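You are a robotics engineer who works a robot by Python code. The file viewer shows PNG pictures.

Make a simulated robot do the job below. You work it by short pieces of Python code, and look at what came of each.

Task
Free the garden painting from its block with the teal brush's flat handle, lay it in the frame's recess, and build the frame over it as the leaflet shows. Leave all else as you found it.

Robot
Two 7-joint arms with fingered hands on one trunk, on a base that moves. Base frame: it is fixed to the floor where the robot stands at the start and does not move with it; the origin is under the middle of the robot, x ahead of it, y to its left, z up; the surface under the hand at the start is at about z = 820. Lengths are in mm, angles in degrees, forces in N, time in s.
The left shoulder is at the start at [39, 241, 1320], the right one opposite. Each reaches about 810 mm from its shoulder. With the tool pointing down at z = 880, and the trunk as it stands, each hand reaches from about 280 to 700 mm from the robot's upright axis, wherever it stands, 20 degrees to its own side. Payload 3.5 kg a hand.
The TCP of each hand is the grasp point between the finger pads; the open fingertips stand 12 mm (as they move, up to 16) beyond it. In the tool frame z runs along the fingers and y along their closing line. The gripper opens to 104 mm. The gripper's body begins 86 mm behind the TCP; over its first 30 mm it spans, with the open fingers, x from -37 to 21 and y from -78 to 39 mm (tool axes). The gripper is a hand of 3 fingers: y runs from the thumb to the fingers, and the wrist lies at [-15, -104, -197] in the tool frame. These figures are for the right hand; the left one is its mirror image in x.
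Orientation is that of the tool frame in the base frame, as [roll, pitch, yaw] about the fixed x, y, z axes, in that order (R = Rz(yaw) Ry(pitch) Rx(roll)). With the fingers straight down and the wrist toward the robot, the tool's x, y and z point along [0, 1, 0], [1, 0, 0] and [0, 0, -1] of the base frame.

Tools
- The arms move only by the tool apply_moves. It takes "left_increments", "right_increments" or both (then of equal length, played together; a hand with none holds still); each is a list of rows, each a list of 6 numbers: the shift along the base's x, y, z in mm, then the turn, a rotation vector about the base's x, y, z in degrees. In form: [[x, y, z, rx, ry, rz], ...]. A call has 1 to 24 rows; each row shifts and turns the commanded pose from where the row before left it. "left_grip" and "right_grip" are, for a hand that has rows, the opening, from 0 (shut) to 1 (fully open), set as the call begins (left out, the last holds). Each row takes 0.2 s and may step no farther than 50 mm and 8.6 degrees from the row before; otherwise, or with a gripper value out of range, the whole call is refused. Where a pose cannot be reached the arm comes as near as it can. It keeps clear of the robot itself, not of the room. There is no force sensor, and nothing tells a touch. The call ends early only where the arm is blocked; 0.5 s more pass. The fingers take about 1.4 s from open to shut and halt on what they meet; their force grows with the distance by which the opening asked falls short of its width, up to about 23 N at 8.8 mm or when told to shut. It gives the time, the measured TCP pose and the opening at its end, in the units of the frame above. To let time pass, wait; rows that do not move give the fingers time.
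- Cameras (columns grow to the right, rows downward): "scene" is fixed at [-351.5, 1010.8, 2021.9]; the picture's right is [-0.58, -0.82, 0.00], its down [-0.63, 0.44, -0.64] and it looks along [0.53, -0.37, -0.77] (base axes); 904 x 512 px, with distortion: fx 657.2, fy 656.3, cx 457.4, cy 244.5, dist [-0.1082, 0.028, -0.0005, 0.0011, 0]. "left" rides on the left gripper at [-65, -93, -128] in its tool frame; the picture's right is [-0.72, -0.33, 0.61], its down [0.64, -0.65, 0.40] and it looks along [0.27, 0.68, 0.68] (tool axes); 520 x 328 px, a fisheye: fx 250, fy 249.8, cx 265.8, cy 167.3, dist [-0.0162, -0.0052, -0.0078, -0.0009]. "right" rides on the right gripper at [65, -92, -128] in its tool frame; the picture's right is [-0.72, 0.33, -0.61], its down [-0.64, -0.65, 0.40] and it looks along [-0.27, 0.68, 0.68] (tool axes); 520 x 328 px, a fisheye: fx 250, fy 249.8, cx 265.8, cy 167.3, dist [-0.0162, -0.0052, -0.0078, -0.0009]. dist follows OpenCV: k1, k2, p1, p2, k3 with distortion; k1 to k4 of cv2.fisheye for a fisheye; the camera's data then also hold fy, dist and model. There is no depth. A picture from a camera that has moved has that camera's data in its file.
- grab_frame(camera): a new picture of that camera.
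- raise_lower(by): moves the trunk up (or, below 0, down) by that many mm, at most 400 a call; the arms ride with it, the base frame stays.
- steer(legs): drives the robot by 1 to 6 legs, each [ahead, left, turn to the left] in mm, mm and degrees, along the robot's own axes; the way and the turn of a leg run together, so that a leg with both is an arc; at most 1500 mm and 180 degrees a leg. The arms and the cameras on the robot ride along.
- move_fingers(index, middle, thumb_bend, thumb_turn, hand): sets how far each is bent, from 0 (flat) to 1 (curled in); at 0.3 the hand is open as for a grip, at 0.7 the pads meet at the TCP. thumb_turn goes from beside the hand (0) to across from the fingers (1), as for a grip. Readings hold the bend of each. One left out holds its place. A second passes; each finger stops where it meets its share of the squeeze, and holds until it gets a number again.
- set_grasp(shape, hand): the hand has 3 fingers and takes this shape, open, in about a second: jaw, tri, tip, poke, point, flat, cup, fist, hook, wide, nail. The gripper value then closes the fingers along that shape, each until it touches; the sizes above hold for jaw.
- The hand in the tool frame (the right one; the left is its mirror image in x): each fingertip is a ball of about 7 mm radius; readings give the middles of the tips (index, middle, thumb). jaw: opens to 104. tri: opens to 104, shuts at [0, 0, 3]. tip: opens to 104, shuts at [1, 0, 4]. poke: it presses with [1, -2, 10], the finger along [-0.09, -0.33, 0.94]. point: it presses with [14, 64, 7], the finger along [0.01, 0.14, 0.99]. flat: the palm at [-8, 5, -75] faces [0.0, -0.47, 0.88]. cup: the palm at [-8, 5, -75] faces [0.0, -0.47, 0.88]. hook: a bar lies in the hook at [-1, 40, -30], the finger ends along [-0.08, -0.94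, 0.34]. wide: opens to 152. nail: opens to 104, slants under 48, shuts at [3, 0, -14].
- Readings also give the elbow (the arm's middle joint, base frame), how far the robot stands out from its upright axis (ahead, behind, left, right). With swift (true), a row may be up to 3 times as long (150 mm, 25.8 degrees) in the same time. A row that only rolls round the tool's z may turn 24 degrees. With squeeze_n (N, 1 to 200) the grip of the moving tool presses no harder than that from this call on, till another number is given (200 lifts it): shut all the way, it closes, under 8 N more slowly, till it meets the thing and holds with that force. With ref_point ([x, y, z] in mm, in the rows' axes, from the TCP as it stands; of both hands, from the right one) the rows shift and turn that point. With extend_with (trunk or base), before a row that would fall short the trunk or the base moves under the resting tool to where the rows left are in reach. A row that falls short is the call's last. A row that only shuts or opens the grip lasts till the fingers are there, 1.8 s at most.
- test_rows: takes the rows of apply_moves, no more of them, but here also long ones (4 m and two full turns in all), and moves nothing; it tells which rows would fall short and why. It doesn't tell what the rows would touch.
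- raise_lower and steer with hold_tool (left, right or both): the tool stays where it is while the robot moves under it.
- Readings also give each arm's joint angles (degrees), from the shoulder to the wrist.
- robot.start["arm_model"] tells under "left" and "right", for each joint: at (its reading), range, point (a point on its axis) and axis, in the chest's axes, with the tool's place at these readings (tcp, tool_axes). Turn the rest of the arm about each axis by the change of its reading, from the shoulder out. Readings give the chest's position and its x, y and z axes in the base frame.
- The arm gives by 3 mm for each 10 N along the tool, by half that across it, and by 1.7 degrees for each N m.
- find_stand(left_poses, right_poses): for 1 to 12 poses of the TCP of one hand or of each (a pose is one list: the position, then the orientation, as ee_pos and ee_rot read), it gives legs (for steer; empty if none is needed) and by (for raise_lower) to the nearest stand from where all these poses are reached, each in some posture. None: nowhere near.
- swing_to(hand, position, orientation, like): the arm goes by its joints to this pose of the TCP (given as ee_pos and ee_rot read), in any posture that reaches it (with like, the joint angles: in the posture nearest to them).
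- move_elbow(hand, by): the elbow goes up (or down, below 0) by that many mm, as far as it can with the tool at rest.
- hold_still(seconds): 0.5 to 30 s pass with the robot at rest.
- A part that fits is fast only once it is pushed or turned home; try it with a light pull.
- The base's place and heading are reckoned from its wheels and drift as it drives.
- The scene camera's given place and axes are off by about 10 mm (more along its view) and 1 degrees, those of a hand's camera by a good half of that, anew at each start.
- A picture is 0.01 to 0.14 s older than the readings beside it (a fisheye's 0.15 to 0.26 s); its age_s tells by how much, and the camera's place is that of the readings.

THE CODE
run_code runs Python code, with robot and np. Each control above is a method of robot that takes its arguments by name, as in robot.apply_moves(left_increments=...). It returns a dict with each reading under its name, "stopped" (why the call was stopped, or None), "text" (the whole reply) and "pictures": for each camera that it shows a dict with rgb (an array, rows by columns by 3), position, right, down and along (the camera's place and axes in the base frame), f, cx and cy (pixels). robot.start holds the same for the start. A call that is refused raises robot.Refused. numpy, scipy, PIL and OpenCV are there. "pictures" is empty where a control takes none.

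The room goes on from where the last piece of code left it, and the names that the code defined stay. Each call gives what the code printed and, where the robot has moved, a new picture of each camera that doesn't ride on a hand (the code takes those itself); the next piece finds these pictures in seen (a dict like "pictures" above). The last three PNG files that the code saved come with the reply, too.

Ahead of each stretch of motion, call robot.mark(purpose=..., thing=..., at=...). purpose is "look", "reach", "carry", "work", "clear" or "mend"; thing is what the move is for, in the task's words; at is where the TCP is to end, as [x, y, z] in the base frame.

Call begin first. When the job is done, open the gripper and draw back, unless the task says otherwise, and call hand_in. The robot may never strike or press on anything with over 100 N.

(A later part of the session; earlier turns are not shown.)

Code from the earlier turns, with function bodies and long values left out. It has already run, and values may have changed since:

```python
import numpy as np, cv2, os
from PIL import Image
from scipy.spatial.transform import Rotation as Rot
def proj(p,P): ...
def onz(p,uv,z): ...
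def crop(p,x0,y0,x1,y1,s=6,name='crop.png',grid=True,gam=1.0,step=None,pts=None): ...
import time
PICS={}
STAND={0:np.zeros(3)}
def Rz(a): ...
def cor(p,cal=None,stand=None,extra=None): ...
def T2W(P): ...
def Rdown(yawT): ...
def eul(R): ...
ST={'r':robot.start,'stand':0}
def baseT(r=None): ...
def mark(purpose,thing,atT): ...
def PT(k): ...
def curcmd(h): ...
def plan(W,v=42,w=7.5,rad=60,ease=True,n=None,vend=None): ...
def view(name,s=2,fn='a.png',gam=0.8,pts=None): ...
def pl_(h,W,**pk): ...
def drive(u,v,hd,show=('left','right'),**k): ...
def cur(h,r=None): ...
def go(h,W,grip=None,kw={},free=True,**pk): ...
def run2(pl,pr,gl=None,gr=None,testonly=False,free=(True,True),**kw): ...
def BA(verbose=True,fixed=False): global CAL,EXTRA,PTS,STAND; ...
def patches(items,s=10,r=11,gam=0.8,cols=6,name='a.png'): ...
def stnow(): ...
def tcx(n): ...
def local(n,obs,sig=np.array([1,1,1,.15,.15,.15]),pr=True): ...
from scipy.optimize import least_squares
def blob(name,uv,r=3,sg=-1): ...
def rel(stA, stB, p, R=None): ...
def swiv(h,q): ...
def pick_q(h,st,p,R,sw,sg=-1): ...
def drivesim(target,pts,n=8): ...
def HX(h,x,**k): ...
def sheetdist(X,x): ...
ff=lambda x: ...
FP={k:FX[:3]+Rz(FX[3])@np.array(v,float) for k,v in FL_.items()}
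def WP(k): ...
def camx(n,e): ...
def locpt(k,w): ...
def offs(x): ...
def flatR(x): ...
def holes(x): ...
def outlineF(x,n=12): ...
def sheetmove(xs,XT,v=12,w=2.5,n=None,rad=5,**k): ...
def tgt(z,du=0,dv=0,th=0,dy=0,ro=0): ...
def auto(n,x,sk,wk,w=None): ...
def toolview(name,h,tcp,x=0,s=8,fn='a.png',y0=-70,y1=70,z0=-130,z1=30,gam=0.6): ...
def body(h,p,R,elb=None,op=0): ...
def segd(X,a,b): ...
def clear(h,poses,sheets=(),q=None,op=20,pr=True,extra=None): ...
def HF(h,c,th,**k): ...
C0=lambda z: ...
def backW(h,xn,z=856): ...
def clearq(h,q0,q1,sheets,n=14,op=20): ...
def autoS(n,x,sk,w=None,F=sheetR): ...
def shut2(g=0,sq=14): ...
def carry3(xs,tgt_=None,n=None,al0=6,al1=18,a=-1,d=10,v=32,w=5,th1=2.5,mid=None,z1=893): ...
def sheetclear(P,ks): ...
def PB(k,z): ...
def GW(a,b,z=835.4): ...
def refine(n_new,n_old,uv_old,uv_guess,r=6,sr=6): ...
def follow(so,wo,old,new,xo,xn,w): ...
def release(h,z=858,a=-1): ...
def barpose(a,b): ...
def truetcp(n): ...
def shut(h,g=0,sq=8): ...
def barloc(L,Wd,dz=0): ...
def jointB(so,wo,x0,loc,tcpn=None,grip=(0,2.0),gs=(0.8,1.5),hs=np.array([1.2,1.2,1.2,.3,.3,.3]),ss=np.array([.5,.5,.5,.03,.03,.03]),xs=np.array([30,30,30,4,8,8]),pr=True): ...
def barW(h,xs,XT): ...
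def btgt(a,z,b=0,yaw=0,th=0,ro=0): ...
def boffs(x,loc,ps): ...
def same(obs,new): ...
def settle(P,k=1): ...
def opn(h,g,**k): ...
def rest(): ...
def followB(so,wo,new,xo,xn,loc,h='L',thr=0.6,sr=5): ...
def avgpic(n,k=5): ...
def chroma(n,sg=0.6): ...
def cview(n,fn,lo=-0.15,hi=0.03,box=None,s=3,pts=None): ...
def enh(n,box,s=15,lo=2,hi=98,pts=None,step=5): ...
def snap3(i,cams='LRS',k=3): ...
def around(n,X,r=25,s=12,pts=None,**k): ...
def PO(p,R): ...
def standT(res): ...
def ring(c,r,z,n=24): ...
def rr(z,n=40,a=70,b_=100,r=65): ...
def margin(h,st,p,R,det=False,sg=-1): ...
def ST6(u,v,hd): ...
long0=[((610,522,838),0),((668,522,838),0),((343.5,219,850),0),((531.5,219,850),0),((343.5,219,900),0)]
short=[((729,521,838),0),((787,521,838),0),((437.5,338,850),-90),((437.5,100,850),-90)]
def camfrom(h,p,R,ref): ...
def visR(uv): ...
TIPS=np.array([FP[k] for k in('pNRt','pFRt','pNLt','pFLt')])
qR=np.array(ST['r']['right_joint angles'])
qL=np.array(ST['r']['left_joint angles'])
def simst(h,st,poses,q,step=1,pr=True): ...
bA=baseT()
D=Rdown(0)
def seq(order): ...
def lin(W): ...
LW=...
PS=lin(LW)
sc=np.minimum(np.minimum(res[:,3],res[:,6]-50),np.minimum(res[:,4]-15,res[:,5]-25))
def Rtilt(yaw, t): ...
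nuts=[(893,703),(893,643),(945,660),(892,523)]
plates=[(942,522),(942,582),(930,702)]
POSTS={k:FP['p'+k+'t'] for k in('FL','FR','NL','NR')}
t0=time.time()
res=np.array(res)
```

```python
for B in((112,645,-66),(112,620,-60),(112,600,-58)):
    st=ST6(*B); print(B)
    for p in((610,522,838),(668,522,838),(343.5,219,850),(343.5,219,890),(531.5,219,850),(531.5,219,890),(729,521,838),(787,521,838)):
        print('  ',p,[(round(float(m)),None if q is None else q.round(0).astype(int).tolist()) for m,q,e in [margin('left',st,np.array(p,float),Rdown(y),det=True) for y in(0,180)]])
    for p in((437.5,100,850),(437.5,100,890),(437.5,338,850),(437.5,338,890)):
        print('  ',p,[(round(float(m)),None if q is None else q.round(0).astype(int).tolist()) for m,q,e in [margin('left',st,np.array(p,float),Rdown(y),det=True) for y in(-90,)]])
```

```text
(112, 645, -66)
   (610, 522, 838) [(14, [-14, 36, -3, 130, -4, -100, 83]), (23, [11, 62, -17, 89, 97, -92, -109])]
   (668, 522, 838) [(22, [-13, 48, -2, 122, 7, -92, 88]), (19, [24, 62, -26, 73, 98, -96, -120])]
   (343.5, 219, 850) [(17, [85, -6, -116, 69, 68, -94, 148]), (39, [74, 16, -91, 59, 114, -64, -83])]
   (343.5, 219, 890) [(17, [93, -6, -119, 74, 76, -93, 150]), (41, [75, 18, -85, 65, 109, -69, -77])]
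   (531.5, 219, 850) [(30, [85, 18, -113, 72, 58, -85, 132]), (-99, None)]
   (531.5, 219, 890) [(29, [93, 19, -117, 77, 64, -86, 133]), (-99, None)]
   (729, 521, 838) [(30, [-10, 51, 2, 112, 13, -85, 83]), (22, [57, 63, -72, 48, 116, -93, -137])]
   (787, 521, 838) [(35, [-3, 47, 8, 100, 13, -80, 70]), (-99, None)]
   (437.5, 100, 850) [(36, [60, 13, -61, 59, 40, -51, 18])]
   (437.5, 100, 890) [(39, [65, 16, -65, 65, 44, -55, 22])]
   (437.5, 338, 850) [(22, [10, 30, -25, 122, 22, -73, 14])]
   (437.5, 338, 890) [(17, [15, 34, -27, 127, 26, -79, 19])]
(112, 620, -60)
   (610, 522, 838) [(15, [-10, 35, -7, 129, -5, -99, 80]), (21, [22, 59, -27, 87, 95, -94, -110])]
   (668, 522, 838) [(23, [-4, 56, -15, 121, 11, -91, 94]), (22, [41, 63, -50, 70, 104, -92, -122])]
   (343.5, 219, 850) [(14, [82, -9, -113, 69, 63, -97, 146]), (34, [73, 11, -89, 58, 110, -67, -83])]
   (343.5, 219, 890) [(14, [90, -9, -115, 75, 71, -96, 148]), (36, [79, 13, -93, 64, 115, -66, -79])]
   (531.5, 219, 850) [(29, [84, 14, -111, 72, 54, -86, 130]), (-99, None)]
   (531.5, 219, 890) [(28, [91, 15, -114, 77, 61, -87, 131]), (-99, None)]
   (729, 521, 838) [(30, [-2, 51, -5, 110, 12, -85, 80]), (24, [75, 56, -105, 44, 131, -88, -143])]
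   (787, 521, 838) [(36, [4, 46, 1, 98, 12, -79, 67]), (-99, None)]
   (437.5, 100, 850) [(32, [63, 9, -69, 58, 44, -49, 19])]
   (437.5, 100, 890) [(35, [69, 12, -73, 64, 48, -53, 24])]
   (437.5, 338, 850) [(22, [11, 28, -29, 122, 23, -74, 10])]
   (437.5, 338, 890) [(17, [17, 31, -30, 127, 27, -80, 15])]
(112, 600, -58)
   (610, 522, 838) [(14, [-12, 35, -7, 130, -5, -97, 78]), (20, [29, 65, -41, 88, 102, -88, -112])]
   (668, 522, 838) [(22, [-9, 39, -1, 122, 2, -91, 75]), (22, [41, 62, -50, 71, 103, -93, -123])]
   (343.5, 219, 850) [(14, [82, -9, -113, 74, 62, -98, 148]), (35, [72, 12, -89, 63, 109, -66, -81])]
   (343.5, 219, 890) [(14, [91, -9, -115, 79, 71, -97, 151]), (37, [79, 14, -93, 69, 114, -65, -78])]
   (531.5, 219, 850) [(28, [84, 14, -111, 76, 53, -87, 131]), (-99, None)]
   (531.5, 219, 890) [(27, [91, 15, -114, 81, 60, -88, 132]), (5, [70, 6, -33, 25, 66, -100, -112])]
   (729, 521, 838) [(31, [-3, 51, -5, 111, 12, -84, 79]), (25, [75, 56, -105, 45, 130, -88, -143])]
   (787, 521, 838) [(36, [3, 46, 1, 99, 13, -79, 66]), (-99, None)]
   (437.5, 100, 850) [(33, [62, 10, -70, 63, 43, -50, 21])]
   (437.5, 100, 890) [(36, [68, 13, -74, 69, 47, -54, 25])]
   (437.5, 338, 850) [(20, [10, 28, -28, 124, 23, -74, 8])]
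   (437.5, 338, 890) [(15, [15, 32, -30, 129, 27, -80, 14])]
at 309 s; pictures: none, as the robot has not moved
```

```python
bB=np.array([-15,170,-3.]); stA=ST6(*bB)
rng=np.random.default_rng(1); C=[]; t0=time.time()
for i in range(60000):
    p=rng.uniform([280,-130,880],[520,10,1010]); R=Rz(rng.uniform(-30,100))@Rot.from_euler('xy',[rng.uniform(-60,60),rng.uniform(-70,30)],degrees=True).as_matrix()@Rdown(0)
    B,rr_=body('right',p,R,op=8)
    if (B[:,1]+rr_).max()>40 or (B[:,2]-rr_).min()<895: continue
    c=camfrom('right',p,R,'R131'); d=TIPS-c['position']
    if (d@c['along']).min()<20: continue
    uv=proj(c,TIPS)
    if min(visR(u) for u in uv)<16: continue
    if np.linalg.norm(d,axis=1).mean()>385: continue
    C.append((np.linalg.norm(d,axis=1).mean(),p,R,c['position'],uv))
print(len(C)); C2=[]
p0,R0=curcmd('right')
for c in C[:400]:
    pr_,Rr_=rel(bB,bA,c[1],c[2]); ang=np.degrees(Rot.from_matrix(Rr_@R0.T).magnitude())
    q,m=simst('right',stnow(),plan([(p0,R0),(p0+[-5,-25,55],R0),(pr_,Rr_)],v=70,w=12),qR,pr=False)
    if m[0]>10 and m[1]>25 and m[3]>50 and m[5]>-1: C2.append((c[0]+0.5*ang,c,q,m,ang))
C2.sort(key=lambda c:c[0])
for s,c,q,m,ang in C2[:10]: print(round(c[0]),round(ang),c[1].round(0),eul(c[2]).round(0),'cam',c[3].round(0),q.round(0),m,c[4].round(0).astype(int).tolist())
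```

```text
264
350 87 [413.   7. 956.] [-154.  -20.   83.] cam [ 385.   17. 1119.] [ 52.  44. -50. 111.  65. -83.  59.] [ 21.  83.  82. 154. -12.  -0.] [[141, 232], [233, 90], [31, 132], [107, 35]]
357 78 [443.   7. 922.] [-145.  -42.   70.] cam [ 421.  -45. 1078.] [ 39.  44. -41.  97.  80. -63.  46.] [ 23.  63.  82. 154. -18.  -0.] [[159, 285], [226, 120], [64, 207], [111, 105]]
366 65 [372. -11. 927.] [-147.  -32.   57.] cam [ 347.  -31. 1090.] [ 32.  59. -43. 124.  60. -62.  82.] [ 20.  62.  82. 153. -13.  -0.] [[155, 237], [190, 77], [37, 205], [70, 96]]
366 67 [381.   9. 930.] [-157.  -54.   45.] cam [ 296.  -27. 1069.] [ 17.  62. -49. 133.   9. -40. 127.] [ 11.  40.  82. 154. -15.  -0.] [[198, 301], [197, 153], [72, 304], [89, 201]]
361 82 [419.   8. 955.] [-153.  -29.   78.] cam [ 391.   -6. 1118.] [ 47.  47. -46. 110.  69. -75.  59.] [ 22.  75.  82. 154. -15.  -0.] [[155, 253], [231, 106], [45, 169], [107, 70]]
362 82 [453.   9. 959.] [-148.  -28.   78.] cam [ 439.   -5. 1124.] [ 53.  39. -45.  97.  73. -81.  51.] [ 22.  81.  82. 154. -15.  -0.] [[148, 270], [224, 122], [44, 178], [101, 75]]
372 64 [369.   4. 925.] [-150.  -49.   46.] cam [ 305.  -38. 1072.] [ 19.  65. -47. 131.  31. -38. 111.] [ 13.  38.  82. 153. -16.  -0.] [[189, 272], [196, 123], [70, 271], [89, 167]]
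370 73 [457.  -0. 921.] [-139.  -48.   60.] cam [ 433.  -70. 1070.] [ 36.  43. -37.  93.  86. -59.  45.] [ 23.  59.  81. 153. -20.  -0.] [[169, 308], [215, 142], [79, 243], [112, 141]]
351 111 [460.   3. 942.] [-161.  -23.  110.] cam [ 417.  -13. 1102.] [ 56.  38. -51.  91.  75. -78.  21.] [ 22.  78.  82. 154. -14.  -0.] [[103, 213], [250, 118], [60, 79], [163, 22]]
360 97 [491.  -2. 929.] [-174.  -43.   96.] cam [ 419.  -56. 1069.] [ 43.  46. -47.  93.  84. -47.  25.] [ 24.  47.  82. 154. -22.  -0.] [[96, 309], [206, 174], [33, 203], [106, 127]]
at 309 s; pictures: none, as the robot has not moved
```

```python
PARK=(np.array([413.,7,956]),C2[0][1][2])
pr_,Rr_=rel(bB,bA,*PARK); p0,R0=curcmd('right')
mid=lambda Ra,Rb,t: Rot.from_matrix([Ra,Rb]).mean(weights=[1-t,t]).as_matrix()
WRr=[(p0+[-5,-25,50],mid(R0,Rr_,0.12)),(pr_,Rr_)]
pL,RL=rel(bB,bA,(608,522,905),Rdown(-1)); print(pL.round(0),pr_.round(0))
p0,R0=curcmd('left'); WLl=[(p0+[3,16,48],mid(R0,RL,0.2)),(pL,RL)]
n=max(len(pl_('left',WLl)),len(pl_('right',WRr))); PL=pl_('left',WLl,n=n,rad=25); PR=pl_('right',WRr,n=n,rad=25)
def xr(P,rr): 
    d=np.linalg.norm(np.maximum(np.maximum(np.array([400,-300,800])-P,P-np.array([580,-55,872])),0),axis=1)-rr; return {'rack':int(d.min())}
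clear('left',PL,'',op=42); clear('right',PR,'',op=8,extra=xr)
drivesim(bB,[pL,pr_],n=4)
```

```text
[585. 338. 905.] [ 413. -185.  956.]
[436. 370. 869.] q [ 33  55 -24  71  78 -88  84] e 0.0 {'post': (81, 2), 'tab': (12, 1)}
[439. 377. 893.] q [ 35  57 -24  74  77 -89  80] e 0.0 {'post': (87, 0), 'tab': (36, 1)}
[448. 379. 904.] q [ 37  57 -25  76  74 -89  76] e 0.0 {'post': (78, 0), 'tab': (48, 1)}
[457. 376. 905.] q [ 39  57 -27  77  71 -88  72] e 0.0 {'post': (68, 0), 'tab': (50, 1)}
[469. 372. 905.] q [ 41  55 -29  77  68 -86  67] e 0.0 {'post': (55, 0), 'tab': (51, 1)}
[481. 369. 905.] q [ 43  54 -31  77  64 -84  63] e 0.0 {'post': (43, 0), 'tab': (53, 1)}
[494. 365. 905.] q [ 44  53 -32  78  61 -82  58] e 0.0 {'post': (33, 0), 'tab': (55, 1)}
[506. 362. 905.] q [ 46  52 -34  78  59 -80  54] e 0.0 {'post': (26, 0), 'tab': (57, 1)}
[518. 358. 905.] q [ 47  51 -35  78  56 -77  49] e 0.0 {'post': (25, 0), 'tab': (59, 1)}
[530. 355. 905.] q [ 48  50 -37  79  54 -75  45] e 0.0 {'post': (30, 0), 'tab': (61, 1)}
[542. 351. 905.] q [ 48  50 -38  79  52 -71  40] e 0.0 {'post': (29, 2), 'tab': (63, 1)}
[554. 347. 905.] q [ 49  49 -39  79  50 -68  35] e 0.0 {'post': (22, 2), 'tab': (66, 1)}
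[567. 344. 905.] q [ 49  48 -40  78  48 -64  30] e 0.0 {'post': (19, 2), 'tab': (68, 1)}
[579. 340. 905.] q [ 50  48 -42  78  47 -60  25] e 0.0 {'post': (20, 2), 'tab': (71, 1)}
[585. 338. 905.] q [ 50  47 -42  77  46 -58  22] e 0.2 {'post': (22, 2), 'tab': (71, 2)}
[434.  65. 873.] q [ 46   0 -53  79  45 -86 142] e 0.0 {'post': (78, 1), 'tab': (29, 4), 'rack': 37}
[430.  45. 903.] q [ 48   4 -53  86  47 -91 141] e 0.0 {'post': (88, 1), 'tab': (58, 4), 'rack': 38}
[429.  31. 910.] q [ 49   6 -53  89  48 -92 136] e 0.0 {'post': (99, 2), 'tab': (66, 4), 'rack': 40}
[428.  14. 914.] q [ 49  10 -53  91  50 -92 130] e 0.0 {'post': (108, 2), 'tab': (70, 1), 'rack': 31}
[426.  -5. 918.] q [ 50  13 -53  94  51 -92 124] e 0.0 {'post': (121, 2), 'tab': (74, 1), 'rack': 25}
[425. -24. 922.] q [ 51  16 -54  97  53 -92 118] e 0.0 {'post': (135, 2), 'tab': (78, 1), 'rack': 28}
[423. -43. 926.] q [ 51  20 -54  99  54 -92 112] e 0.0 {'post': (151, 2), 'tab': (82, 1), 'rack': 30}
[422. -62. 930.] q [ 52  23 -54 101  55 -91 105] e 0.0 {'post': (167, 2), 'tab': (86, 1), 'rack': 34}
[421. -80. 934.] q [ 52  26 -53 103  57 -90  98] e 0.0 {'post': (185, 2), 'tab': (90, 1), 'rack': 38}
[419. -99. 938.] q [ 52  29 -53 105  58 -89  92] e 0.0 {'post': (203, 2), 'tab': (94, 1), 'rack': 43}
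[ 418. -118.  942.] q [ 53  33 -53 107  60 -88  85] e 0.0 {'post': (222, 2), 'tab': (98, 1), 'rack': 47}
[ 416. -137.  946.] q [ 53  36 -53 108  61 -87  78] e 0.0 {'post': (241, 2), 'tab': (103, 1), 'rack': 51}
[ 415. -156.  950.] q [ 53  39 -52 110  63 -85  70] e 0.0 {'post': (260, 2), 'tab': (107, 1), 'rack': 56}
[ 413. -175.  954.] q [ 53  43 -51 111  64 -83  63] e 0.0 {'post': (278, 0), 'tab': (112, 1), 'rack': 60}
[ 413. -185.  956.] q [ 53  44 -51 111  65 -83  59] e 0.1 {'post': (287, 0), 'tab': (114, 1), 'rack': 63}
[-22. -41.  -0.] [[585, 338, 905], [413, -185, 956]]
[-21.  12.  -1.] [[590, 384, 905], [412, -137, 956]]
[-20.  65.  -2.] [[595, 430, 905], [412, -89, 956]]
[-18. 117.  -2.] [[601, 476, 905], [412, -41, 956]]
[-15. 170.  -3.] [[608, 522, 905], [413, 7, 956]]
at 309 s; pictures: none, as the robot has not moved
```

```python
pL,RL=rel(bB,bA,(606,522,922),Rdown(-1))
p0,R0=curcmd('left'); WLl=[(p0+[3,16,56],mid(R0,RL,0.2)),(pL,RL)]
n=13; PL=pl_('left',WLl,n=n,rad=25); PR=pl_('right',WRr,n=n,rad=25)
print(max(np.degrees(Rot.from_matrix(a[1]@b[1].T).magnitude()) for P in(PL,PR) for a,b in zip(P,P[1:])))
mark('clear','pane',pL)
r=run2(PL,PR,gl=0.41,gr=0.06)
mark('reach','long rail',(610,522,841))
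r=drive(*bB)
rest(); snap3(133)
a=view('L133',s=3,fn='tmp.jpg',gam=0.7,pts=np.array([PT(k) for k in('h3L','h3R','h4L','h4R','h5R','h6R')]+list(TIPS))); b=view('R133',s=3,fn='tmp.jpg',gam=0.7,pts=np.array([FP[k] for k in FP if k[0] in'pc'])); Image.fromarray(np.vstack([a,b])).save('b.png')
```

```text
8.52400404785811
left t 312.5 [583.1 339.  921.9] z [-0.001 -0.    -1.   ] y [ 1.     0.027 -0.001] w 42.6 elb [ 205.  413. 1103.] q [50, 48, -40, 79, 47, -61, 21]
right t 312.5 [ 412.3 -184.8  956.5] z [-0.411  0.337 -0.847] y [ 0.909  0.085 -0.407] w 6.7 elb [ 216. -478. 1099.] q [54, 44, -52, 112, 66, -82, 59]
   err [array([ 1.2,  0.7, -0.5]), array([-0.6, -0.7,  1.4])]
left t 314.4 [607.6 522.  922.4] z [-0.002 -0.003 -1.   ] y [ 1.    -0.016 -0.002] w 42.6 elb [ 235.  612. 1104.] q [50, 48, -40, 80, 47, -61, 22]
right t 314.4 [414.6   6.5 956.6] z [-0.395  0.356 -0.847] y [ 0.912  0.043 -0.407] w 6.7 elb [ 200. -278. 1100.] q [54, 44, -52, 112, 66, -82, 60]
leg [0.7, 210.9, -2.5] base [-13.  165.3  -3. ]
at 315 s; pictures: scene, b.png
```

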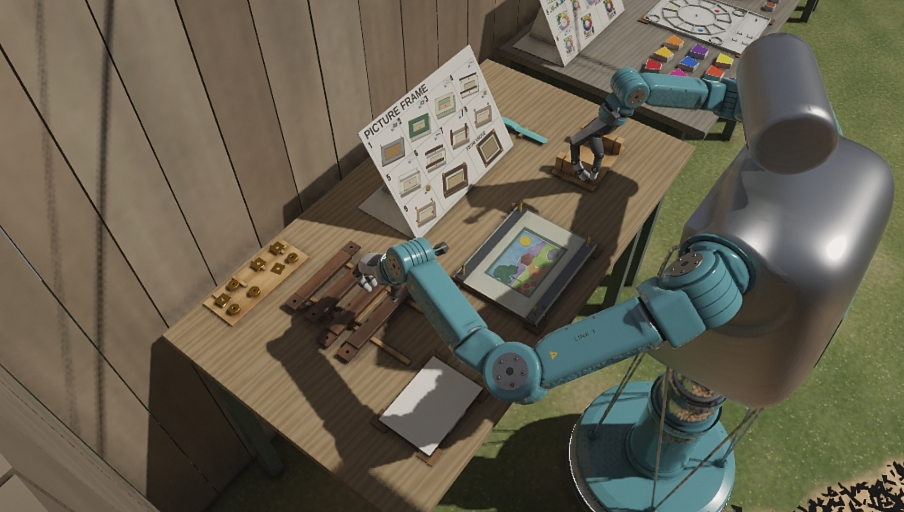

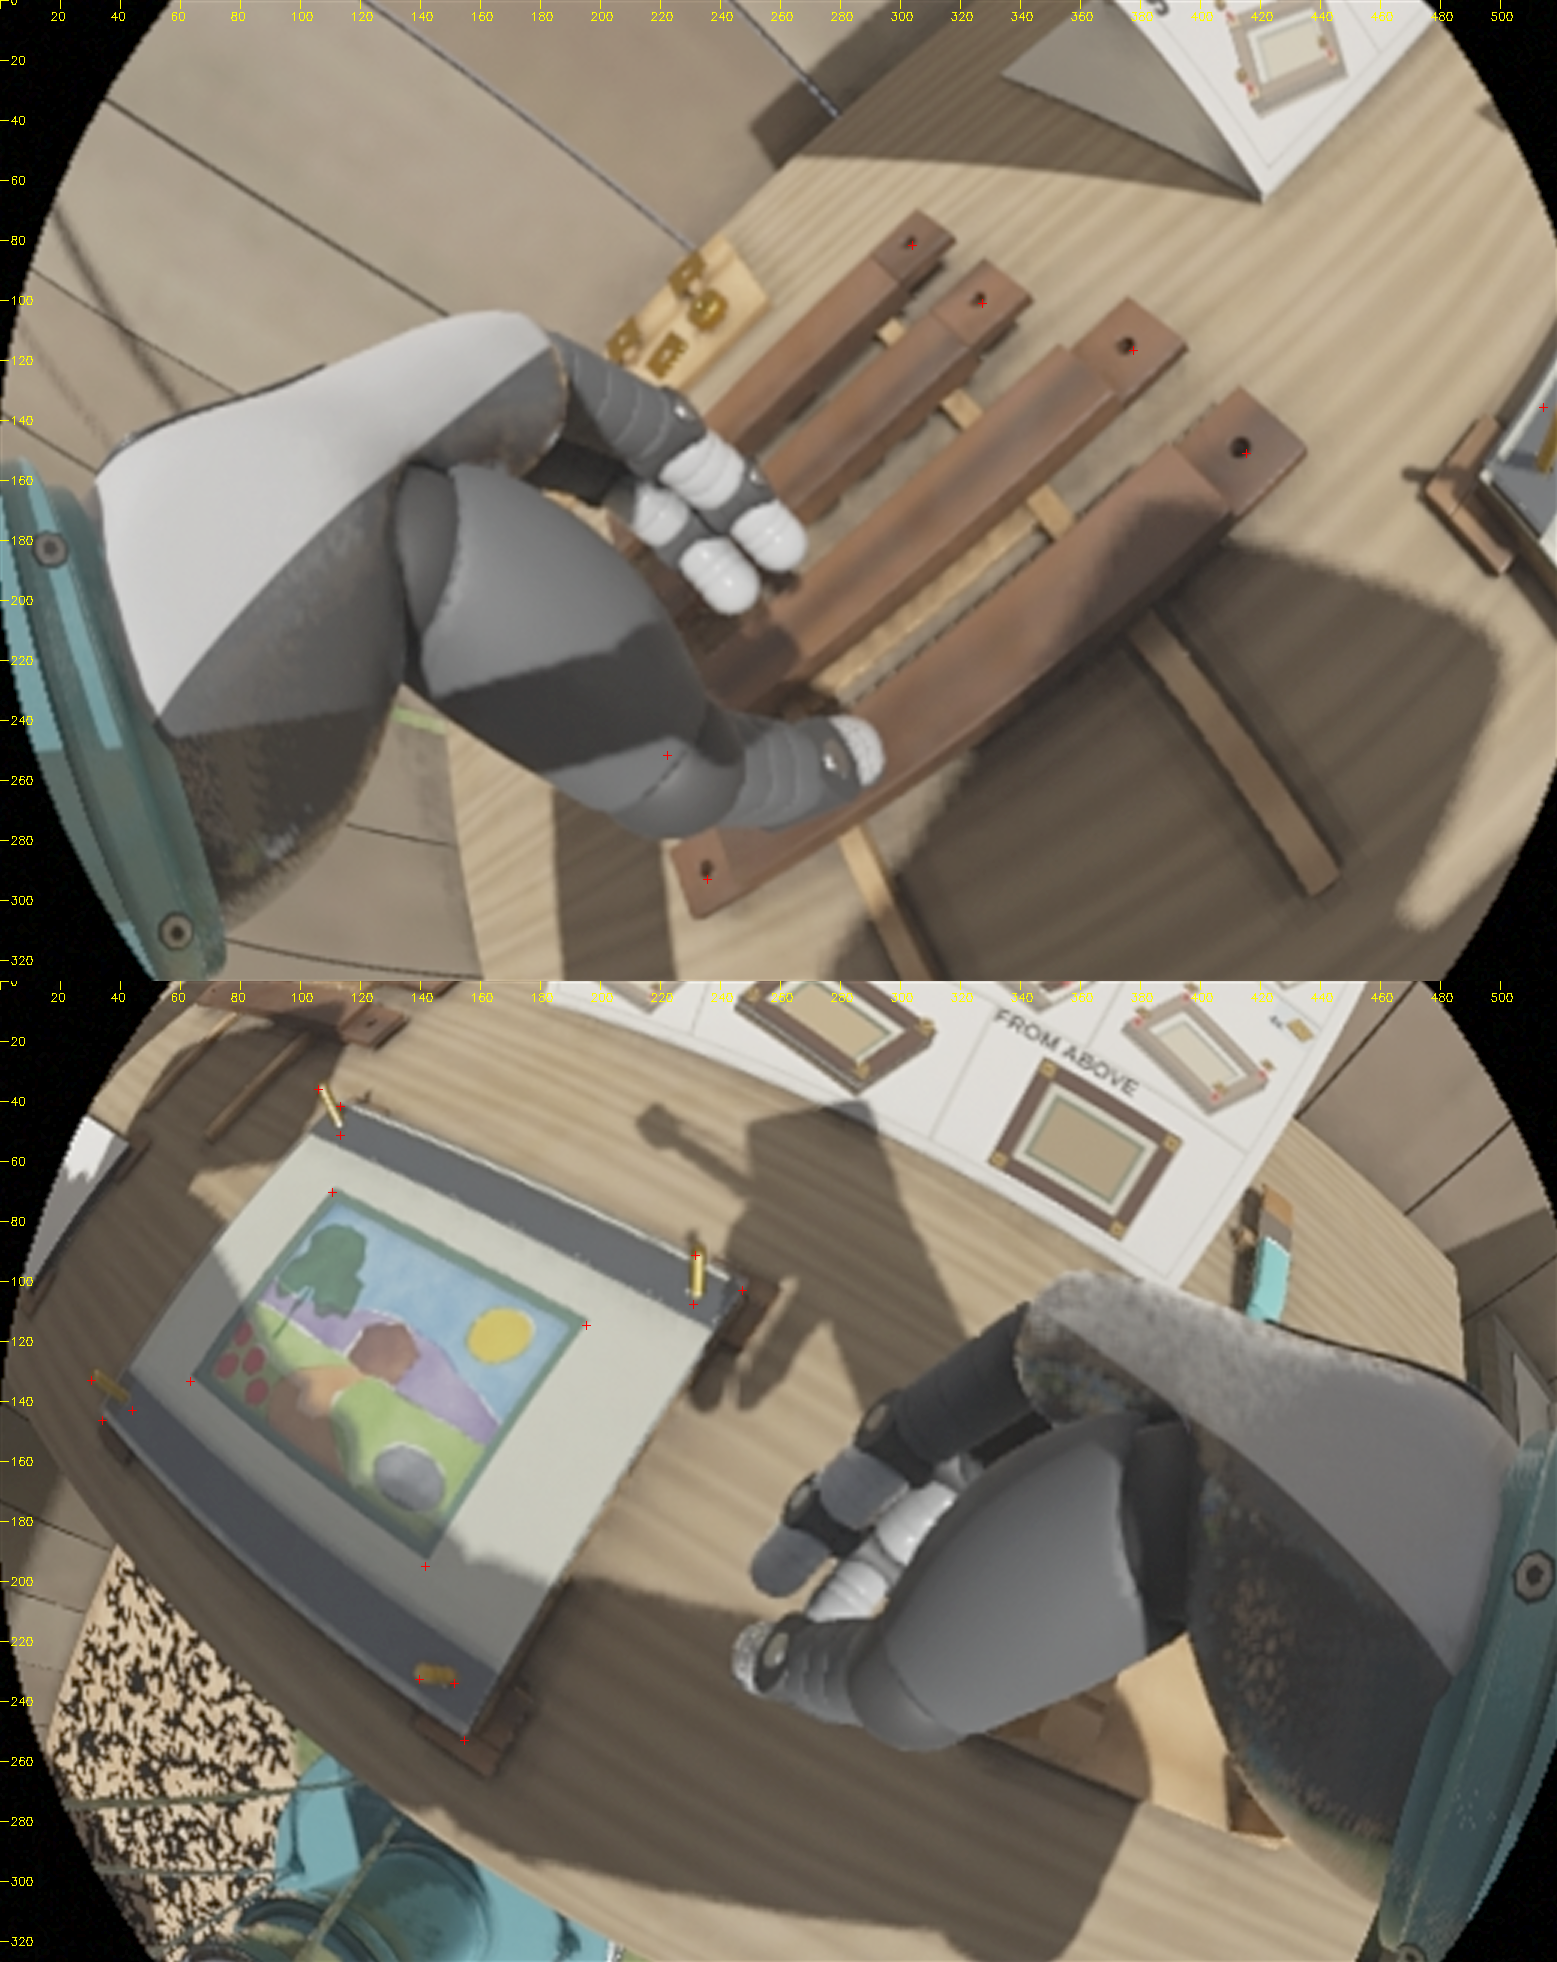

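```python
it=[('L133',k,tuple(proj(tcx('L133'),PT(k))[0]+[-1.3,-1.5])) for k in('h3L','h3R','h4R','h5R','h6R')]+[('R133',k,tuple(proj(tcx('R133'),FP[k])[0]+[1,-1.8])) for k in('cwTL','cwTR','cwBL','cwBR','pFLt','pFRt','pNLt','pNRt')]
patches(it,s=14,r=10,cols=7,gam=0.7)
```

```text
at 315 s; pictures: a.png
```

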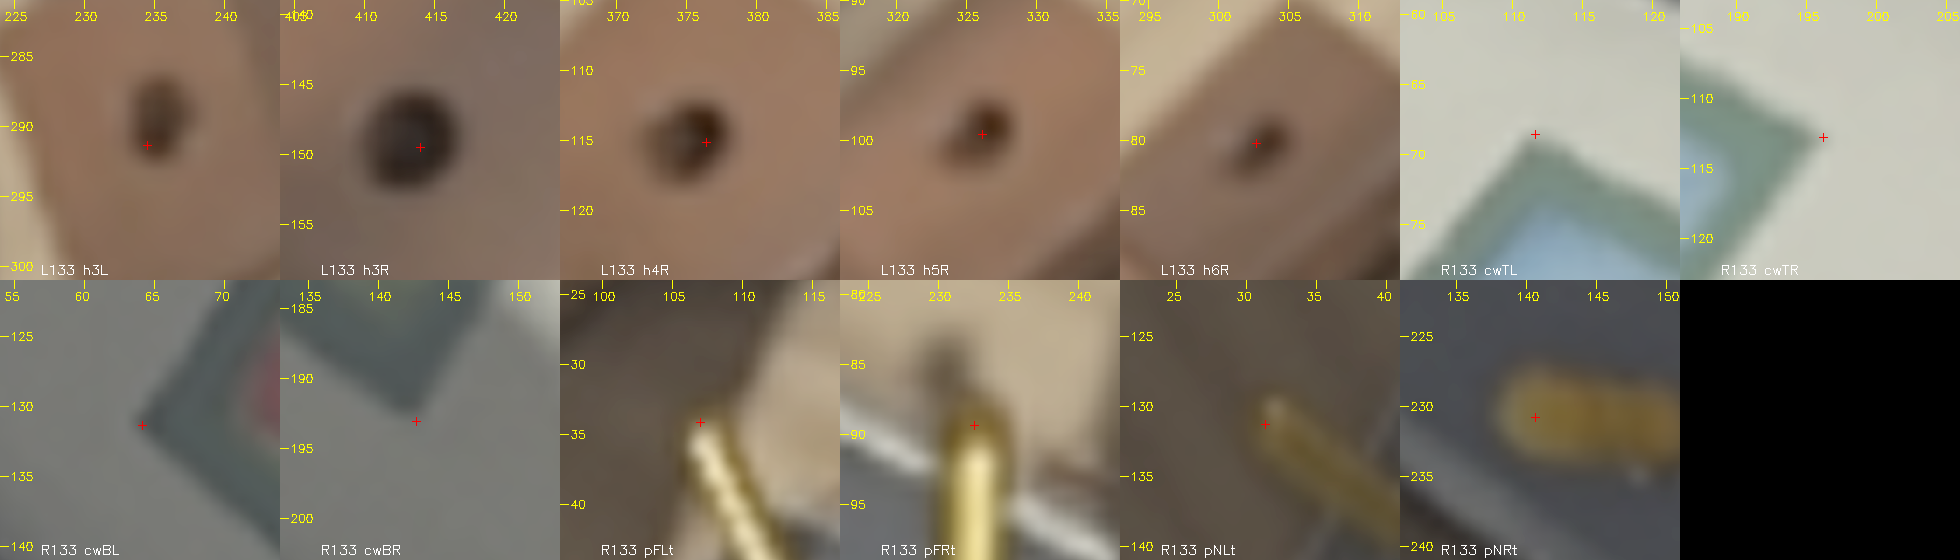

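```python
def reloc(obs,sig=np.array([.8,.8,1.2,.2,.2,.2])):
    s0=ST['stand']; N=sorted({o[0] for o in obs}); x0=STAND[s0].copy()
    def f(z):
        sd=dict(STAND); sd[s0]=z[:3]; C={n:cor(n,None,sd,z[3+6*i:9+6*i]) for i,n in enumerate(N)}
        return np.r_[np.concatenate([(proj(C[n],T2W(WP(k)))[0]-uv)/0.4 for n,k,uv in obs]),np.concatenate([z[3+6*i:9+6*i]/sig for i in range(len(N))]),(z[:3]-x0)/[30,30,2]]
    s=least_squares(f,np.r_[x0,np.zeros(6*len(N))],loss='soft_l1',f_scale=1.5)
    b0=baseT(); STAND[s0]=s.x[:3]
    for i,n in enumerate(N): EXTRA[n]=s.x[3+6*i:9+6*i]
    print('base',b0.round(1),'->',baseT().round(2),{n:EXTRA[n].round(2).tolist() for n in N})
    print([(n,k if isinstance(k,str) else np.round(k).tolist(),np.round(e*0.4,1).tolist()) for (n,k,_),e in zip(obs,s.fun[:2*len(obs)].reshape(-1,2)) if np.abs(e*0.4).max()>0.6])
ob=[('L133','h3L',(235.4,289.6)),('L133','h3R',(413.3,149.0)),('L133','h4R',(375.2,115.2)),('L133','h5R',(325.7,99.7)),('L133','h6R',(302.6,80.6)),
    ('R133','cwTL',(111.3,68.4)),('R133','cwTR',(196.2,112.6)),('R133','cwBL',(63.3,131.2)),('R133','cwBR',(142.5,193.2)),('R133','pFLt',(107.3,34.0)),('R133','pFRt',(232.6,89.3)),('R133','pNLt',(31.8,130.3)),('R133','pNRt',(140.5,230.5))]
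reloc(ob)
tp,tR=truetcp('L133'); print('true',tp.round(1),'model',cur('left')[0].round(1),'cmd',curcmd('left')[0].round(1),eul(tR).round(1),eul(curcmd('left')[1]).round(1))
for k in('h3L','h3R','h4L','h4R'): print(k,PT(k).round(1))
c=tcx('L133')
print([onz(c,uv,z).round(1) for uv,z in(((235.4,289.6),836.5),((413.3,149.0),836.5))])
def boxpts(c,yaw,L,W,zs):
    P=[]
    for z in zs:
        for t in np.linspace(-1,1,9): P+=[(W/2,t*L/2,z),(-W/2,t*L/2,z)]
    P=np.array(P); return P@Rz(yaw).T+[c[0],c[1],0]
P=np.vstack([boxpts((610.2,522),0.42,206,32,[842.5,830.5]),boxpts((667.9,521.8),0.32,206,32,[842.5,830.5])])
crop(PICS['L133'],210,80,450,320,s=6,name='a.png',gam=0.7,pts=proj(c,P))
```

```text
base [-12.9 165.8  -3. ] -> [-15.4  165.09  -2.88] {'L133': [-0.02, -0.31, -0.92, 0.07, -0.06, -0.09], 'R133': [-0.26, -0.1, 0.59, 0.08, -0.04, 0.08]}
[('L133', 'h3R', [-0.6, -0.2]), ('R133', 'pNLt', [-0.9, 0.6])]
true [603.9 521.8 923.4] model [604.5 522.2 922.7] cmd [604.5 522.2 922.7] [-179.8    0.1   89.2] [-179.9    0.1   89.2]
h3L [609.4 641.3 835.5]
h3R [611.1 402.7 835.7]
h4L [667.2 641.2 835.5]
h4R [668.5 402.4 835.9]
[array([[609. , 639.8, 836.5]]), array([[610.1, 402.7, 836.5]])]
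at 315 s; pictures: a.png
```

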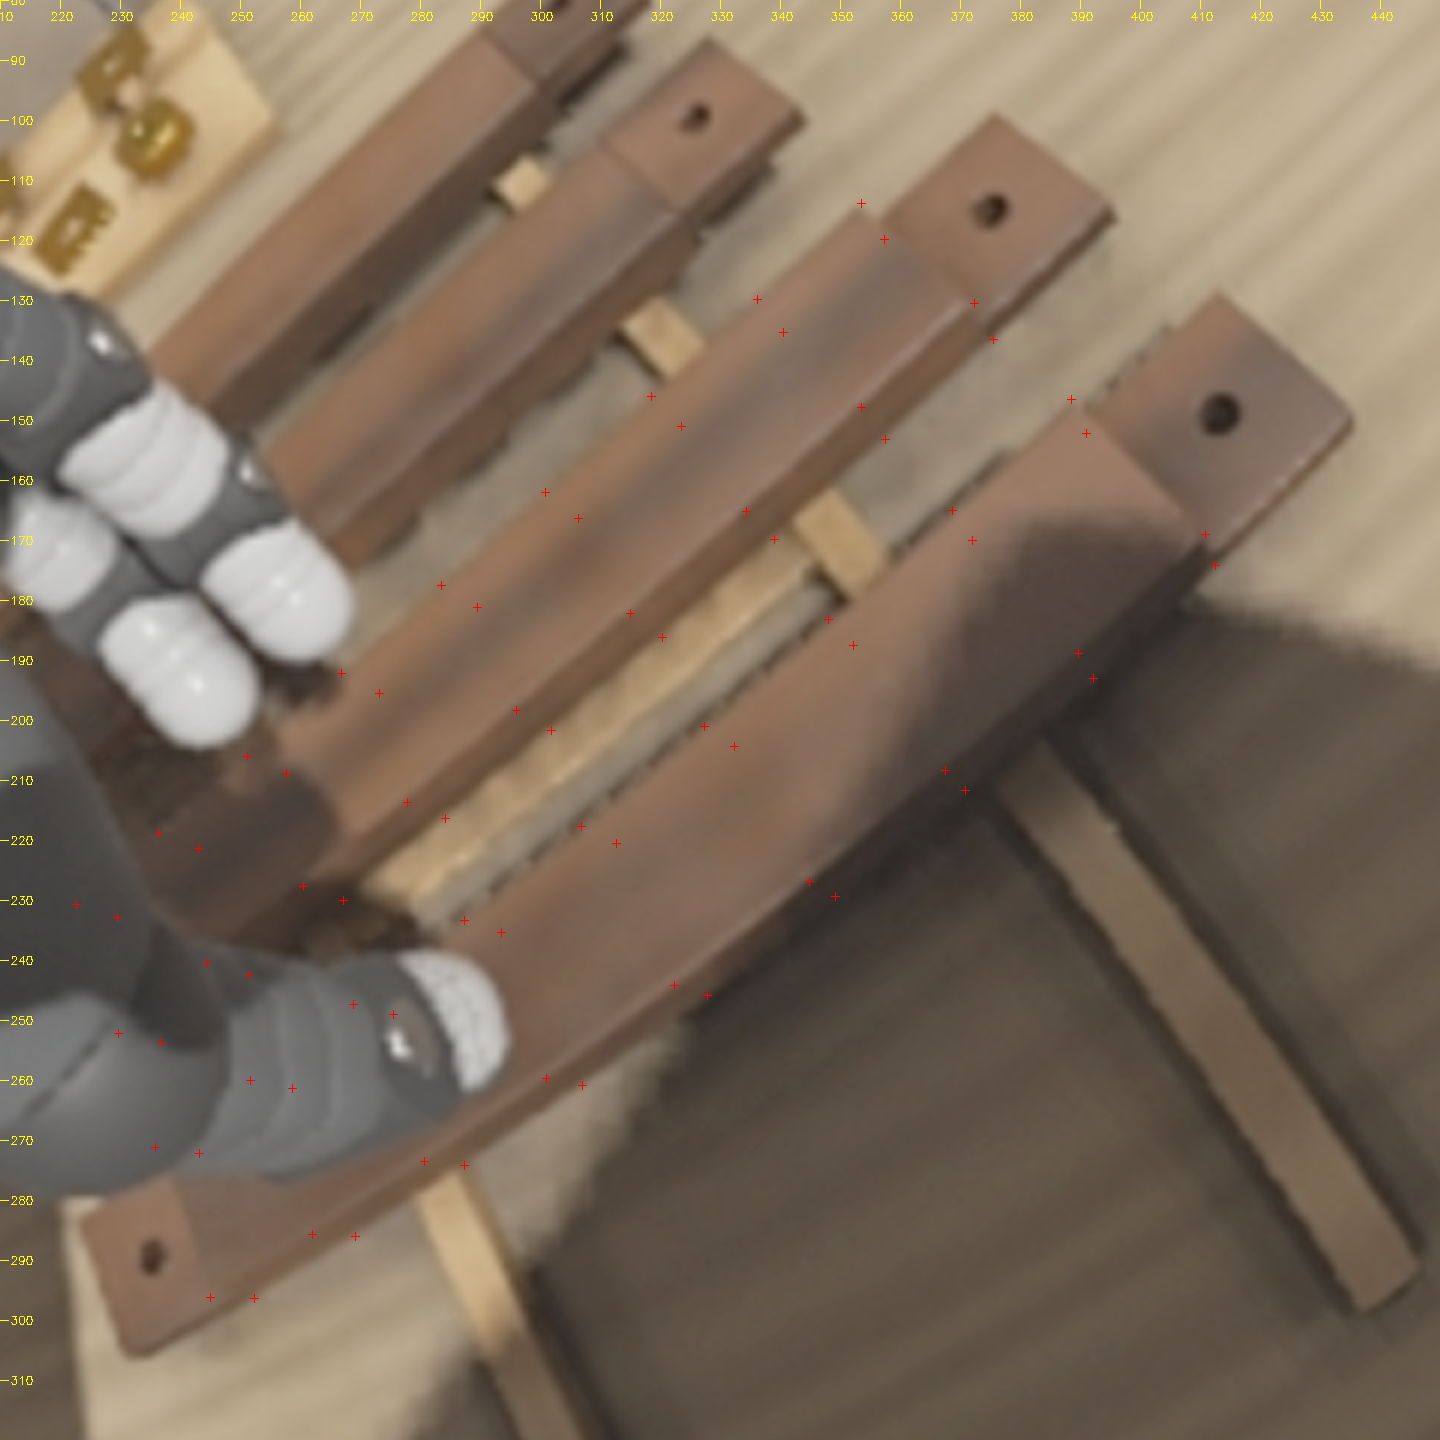

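```python
print(ST['r']['left_fingertips'])
G3=np.array([609.6,522.3,840.3]); RG=Rdown(-1.0)
r=go('left',[(G3+[0,0,25],RG),(G3,RG)],v=30,vend=6,rad=5)
print(r['left_fingertips']); rest(); snap3(134,'L',k=2)
view('L134',s=3,fn='a.png',gam=0.7,pts=np.array([PT(k) for k in('h3L','h3R','h4L','h4R','h5R','h6R')]));
```

```text
[[-5.5, 28.2, 4.0], [11.1, 28.5, 4.5], [-0.5, -29.5, 3.0]]
left t 316.5 [609.6 522.3 842.4] z [ 0.003 -0.001 -1.   ] y [ 1.    -0.015  0.003] w 42.5 elb [ 233.  586. 1075.] q [46, 42, -42, 68, 44, -50, 18]
   err [ 0.  -0.   2.7] [-0.07 -0.23  0.17]
[[-5.5, 28.2, 4.0], [11.7, 27.2, 4.0], [-0.5, -29.5, 3.0]]
at 317 s; pictures: scene, a.png
```

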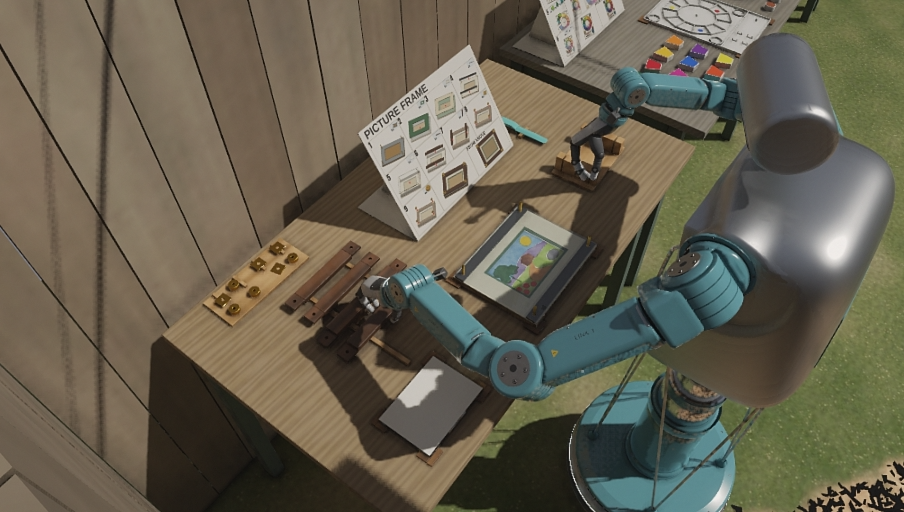

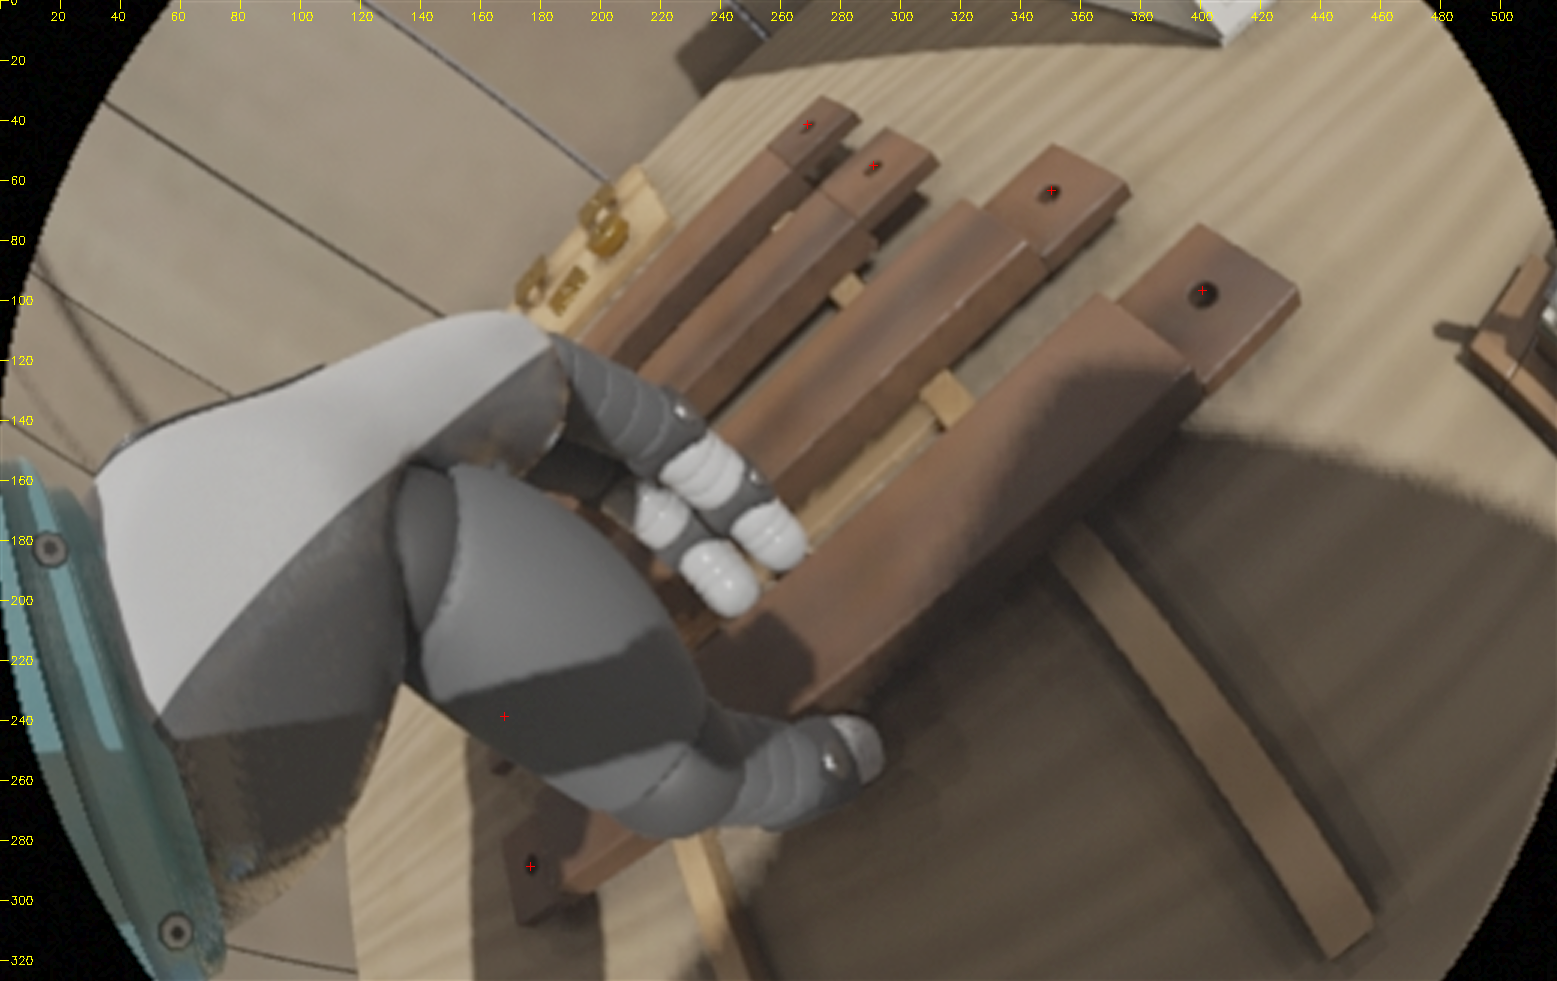

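```python
it=[('L134',k,blob('L134',proj(tcx('L134'),PT(k))[0]+[0,0.7],r=6 if k=='h3R' else 4)) for k in('h3L','h3R','h4R','h5R','h6R')]
print([(k,np.round(uv,1).tolist()) for _,k,uv in it])
local('L134',[(k,uv) for _,k,uv in it]); tp,tR=truetcp('L134'); print('true',tp.round(1),'model',cur('left')[0].round(1),'meas',cur('left',ST['r'])[0].round(1),ST['r']['left_fingertips'])
c=tcx('L134'); P=np.vstack([boxpts((610.2,522),0.42,206,32,[841.6,829.8]),boxpts((667.9,521.8),0.32,206,32,[841.6,829.8])])
tips=tp+np.array(ST['r']['left_fingertips'])@tR.T; print(tips.round(1))
crop(PICS['L134'],190,110,330,280,s=9,name='a.png',gam=0.6,pts=proj(c,np.vstack([P,tips])));
```

```text
[('h3L', [177.2, 288.2]), ('h3R', [401.5, 98.3]), ('h4R', [350.1, 64.4]), ('h5R', [291.2, 55.9]), ('h6R', [269.4, 42.3])]
L134 extra [-0.25 -0.54 -1.24  0.01  0.02  0.08] res 1.07
true [609.1 522.1 843.2] model [609.5 522.5 842. ] meas [609.4 522.7 842.3] [[-5.5, 28.2, 4.0], [11.0, 26.7, 3.4], [-0.5, -29.5, 3.0]]
[[637.2 516.2 839.4]
 [635.9 532.7 839.9]
 [579.6 522.  840.1]]
at 317 s; pictures: a.png
```

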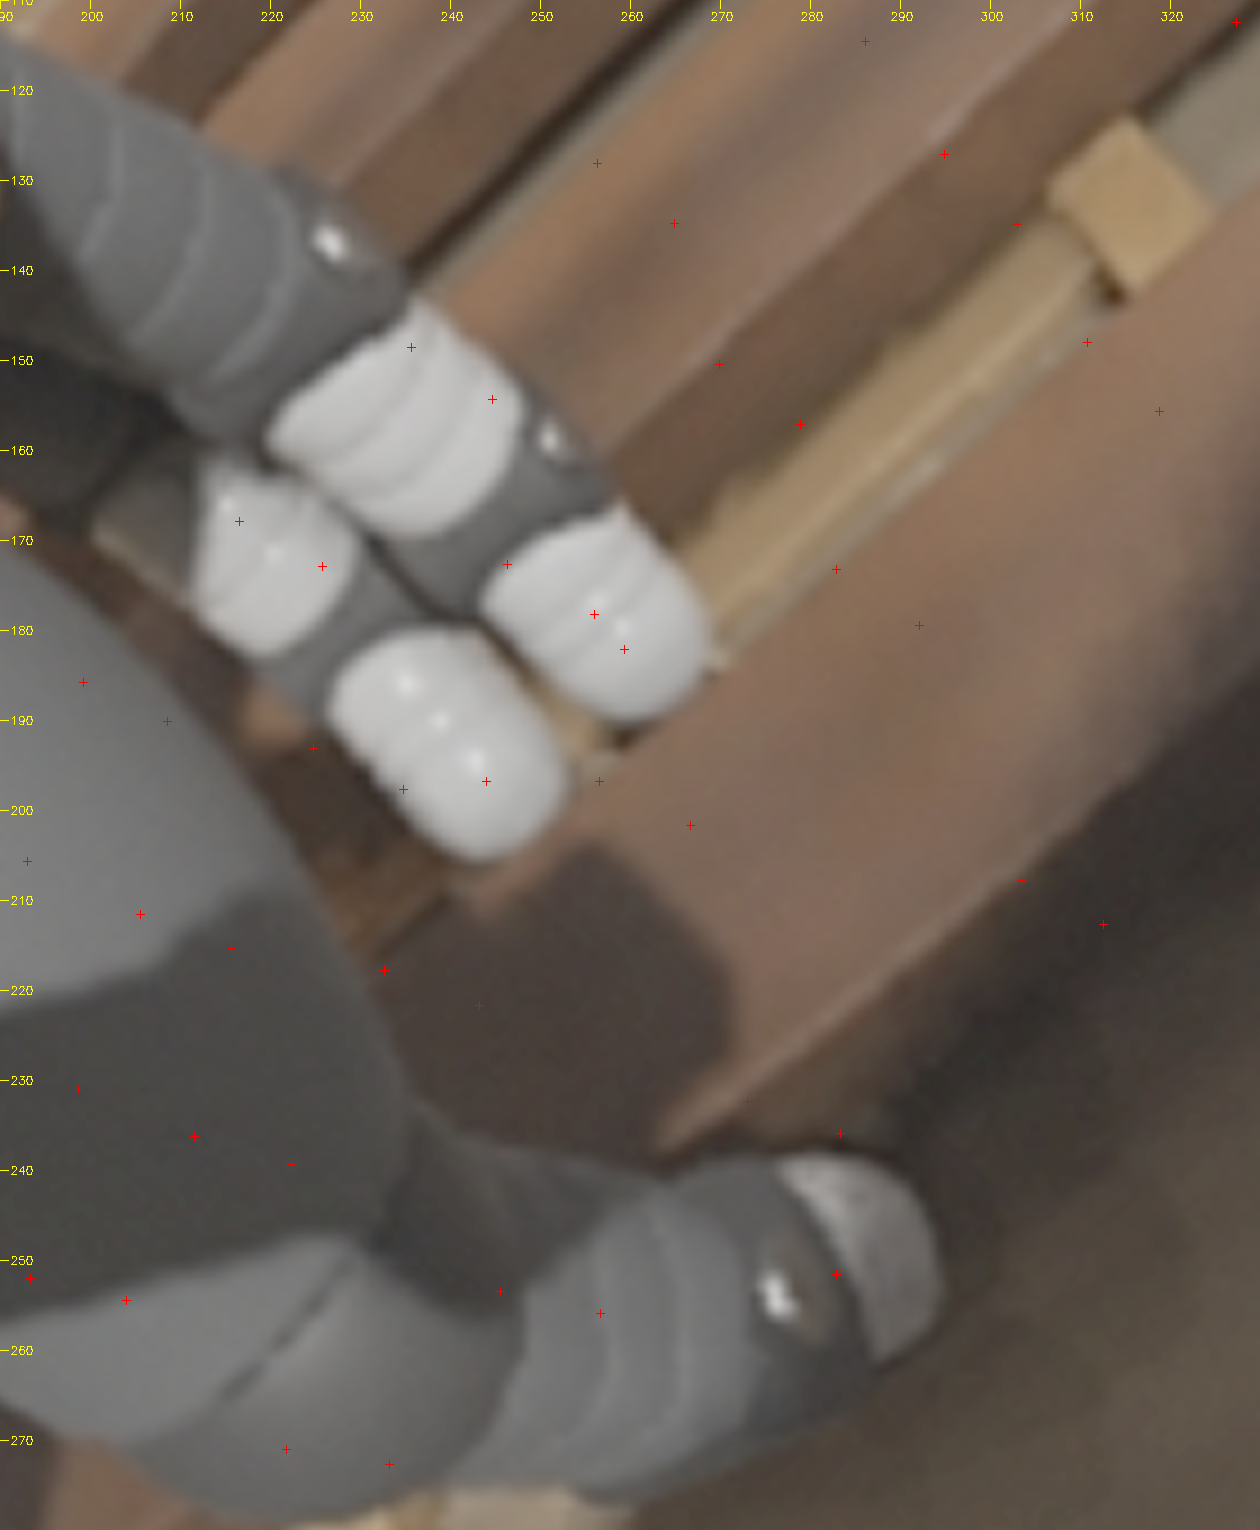

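```python
r=shut('left',0,7)
print('err',(cur('left',r)[0]-G3).round(1)); rest(); snap3(135,'L',k=2)
it=[('L135',k,blob('L135',proj(tcx('L135'),PT(k))[0]+[0,0.7],r=6 if k=='h3R' else 4)) for k in('h3L','h3R','h4R','h5R','h6R')]
print([(k,np.round(uv,1).tolist()) for _,k,uv in it])
local('L135',[(k,uv) for _,k,uv in it[2:]]); tp,tR=truetcp('L135'); print('true',tp.round(1),'model',cur('left')[0].round(1),ST['r']['left_fingertips'])
c=tcx('L135'); print([onz(c,uv,835.6).round(1) for _,k,uv in it[:3]])
tips=tp+np.array(ST['r']['left_fingertips'])@tR.T; print(tips.round(1))
crop(PICS['L135'],150,40,450,320,s=5,name='a.png',gam=0.6,pts=proj(c,np.vstack([P,tips])));
```

```text
left t 318.4 [609.5 523.  839.7] z [-0.001 -0.002 -1.   ] y [ 1.    -0.014 -0.001] w 29.2 elb [ 232.  584. 1081.] q [46, 42, -42, 68, 44, -50, 18]
  tips [[-6.1, 20.7, 4.3], [10.8, 20.5, 3.9], [0.1, -22.1, 2.9]]
err [-0.1  0.7 -0.6]
[('h3L', [176.4, 291.3]), ('h3R', [399.4, 94.0]), ('h4R', [348.6, 61.4]), ('h5R', [289.6, 53.3]), ('h6R', [267.7, 39.9])]
L135 extra [ 0.31  0.13 -1.41 -0.04  0.02  0.01] res 0.25
true [608.4 522.5 840.6] model [609.5 523.  839.8] [[-6.1, 20.7, 4.3], [10.8, 20.5, 3.9], [0.1, -22.1, 2.9]]
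[array([[604.6, 639.7, 835.6]]), array([[611.5, 402.3, 835.6]]), array([[669.1, 402.3, 835.6]])]
[[629.  516.1 836.3]
 [629.1 533.  836.7]
 [586.3 522.9 837.7]]
at 319 s; pictures: scene, a.png
```

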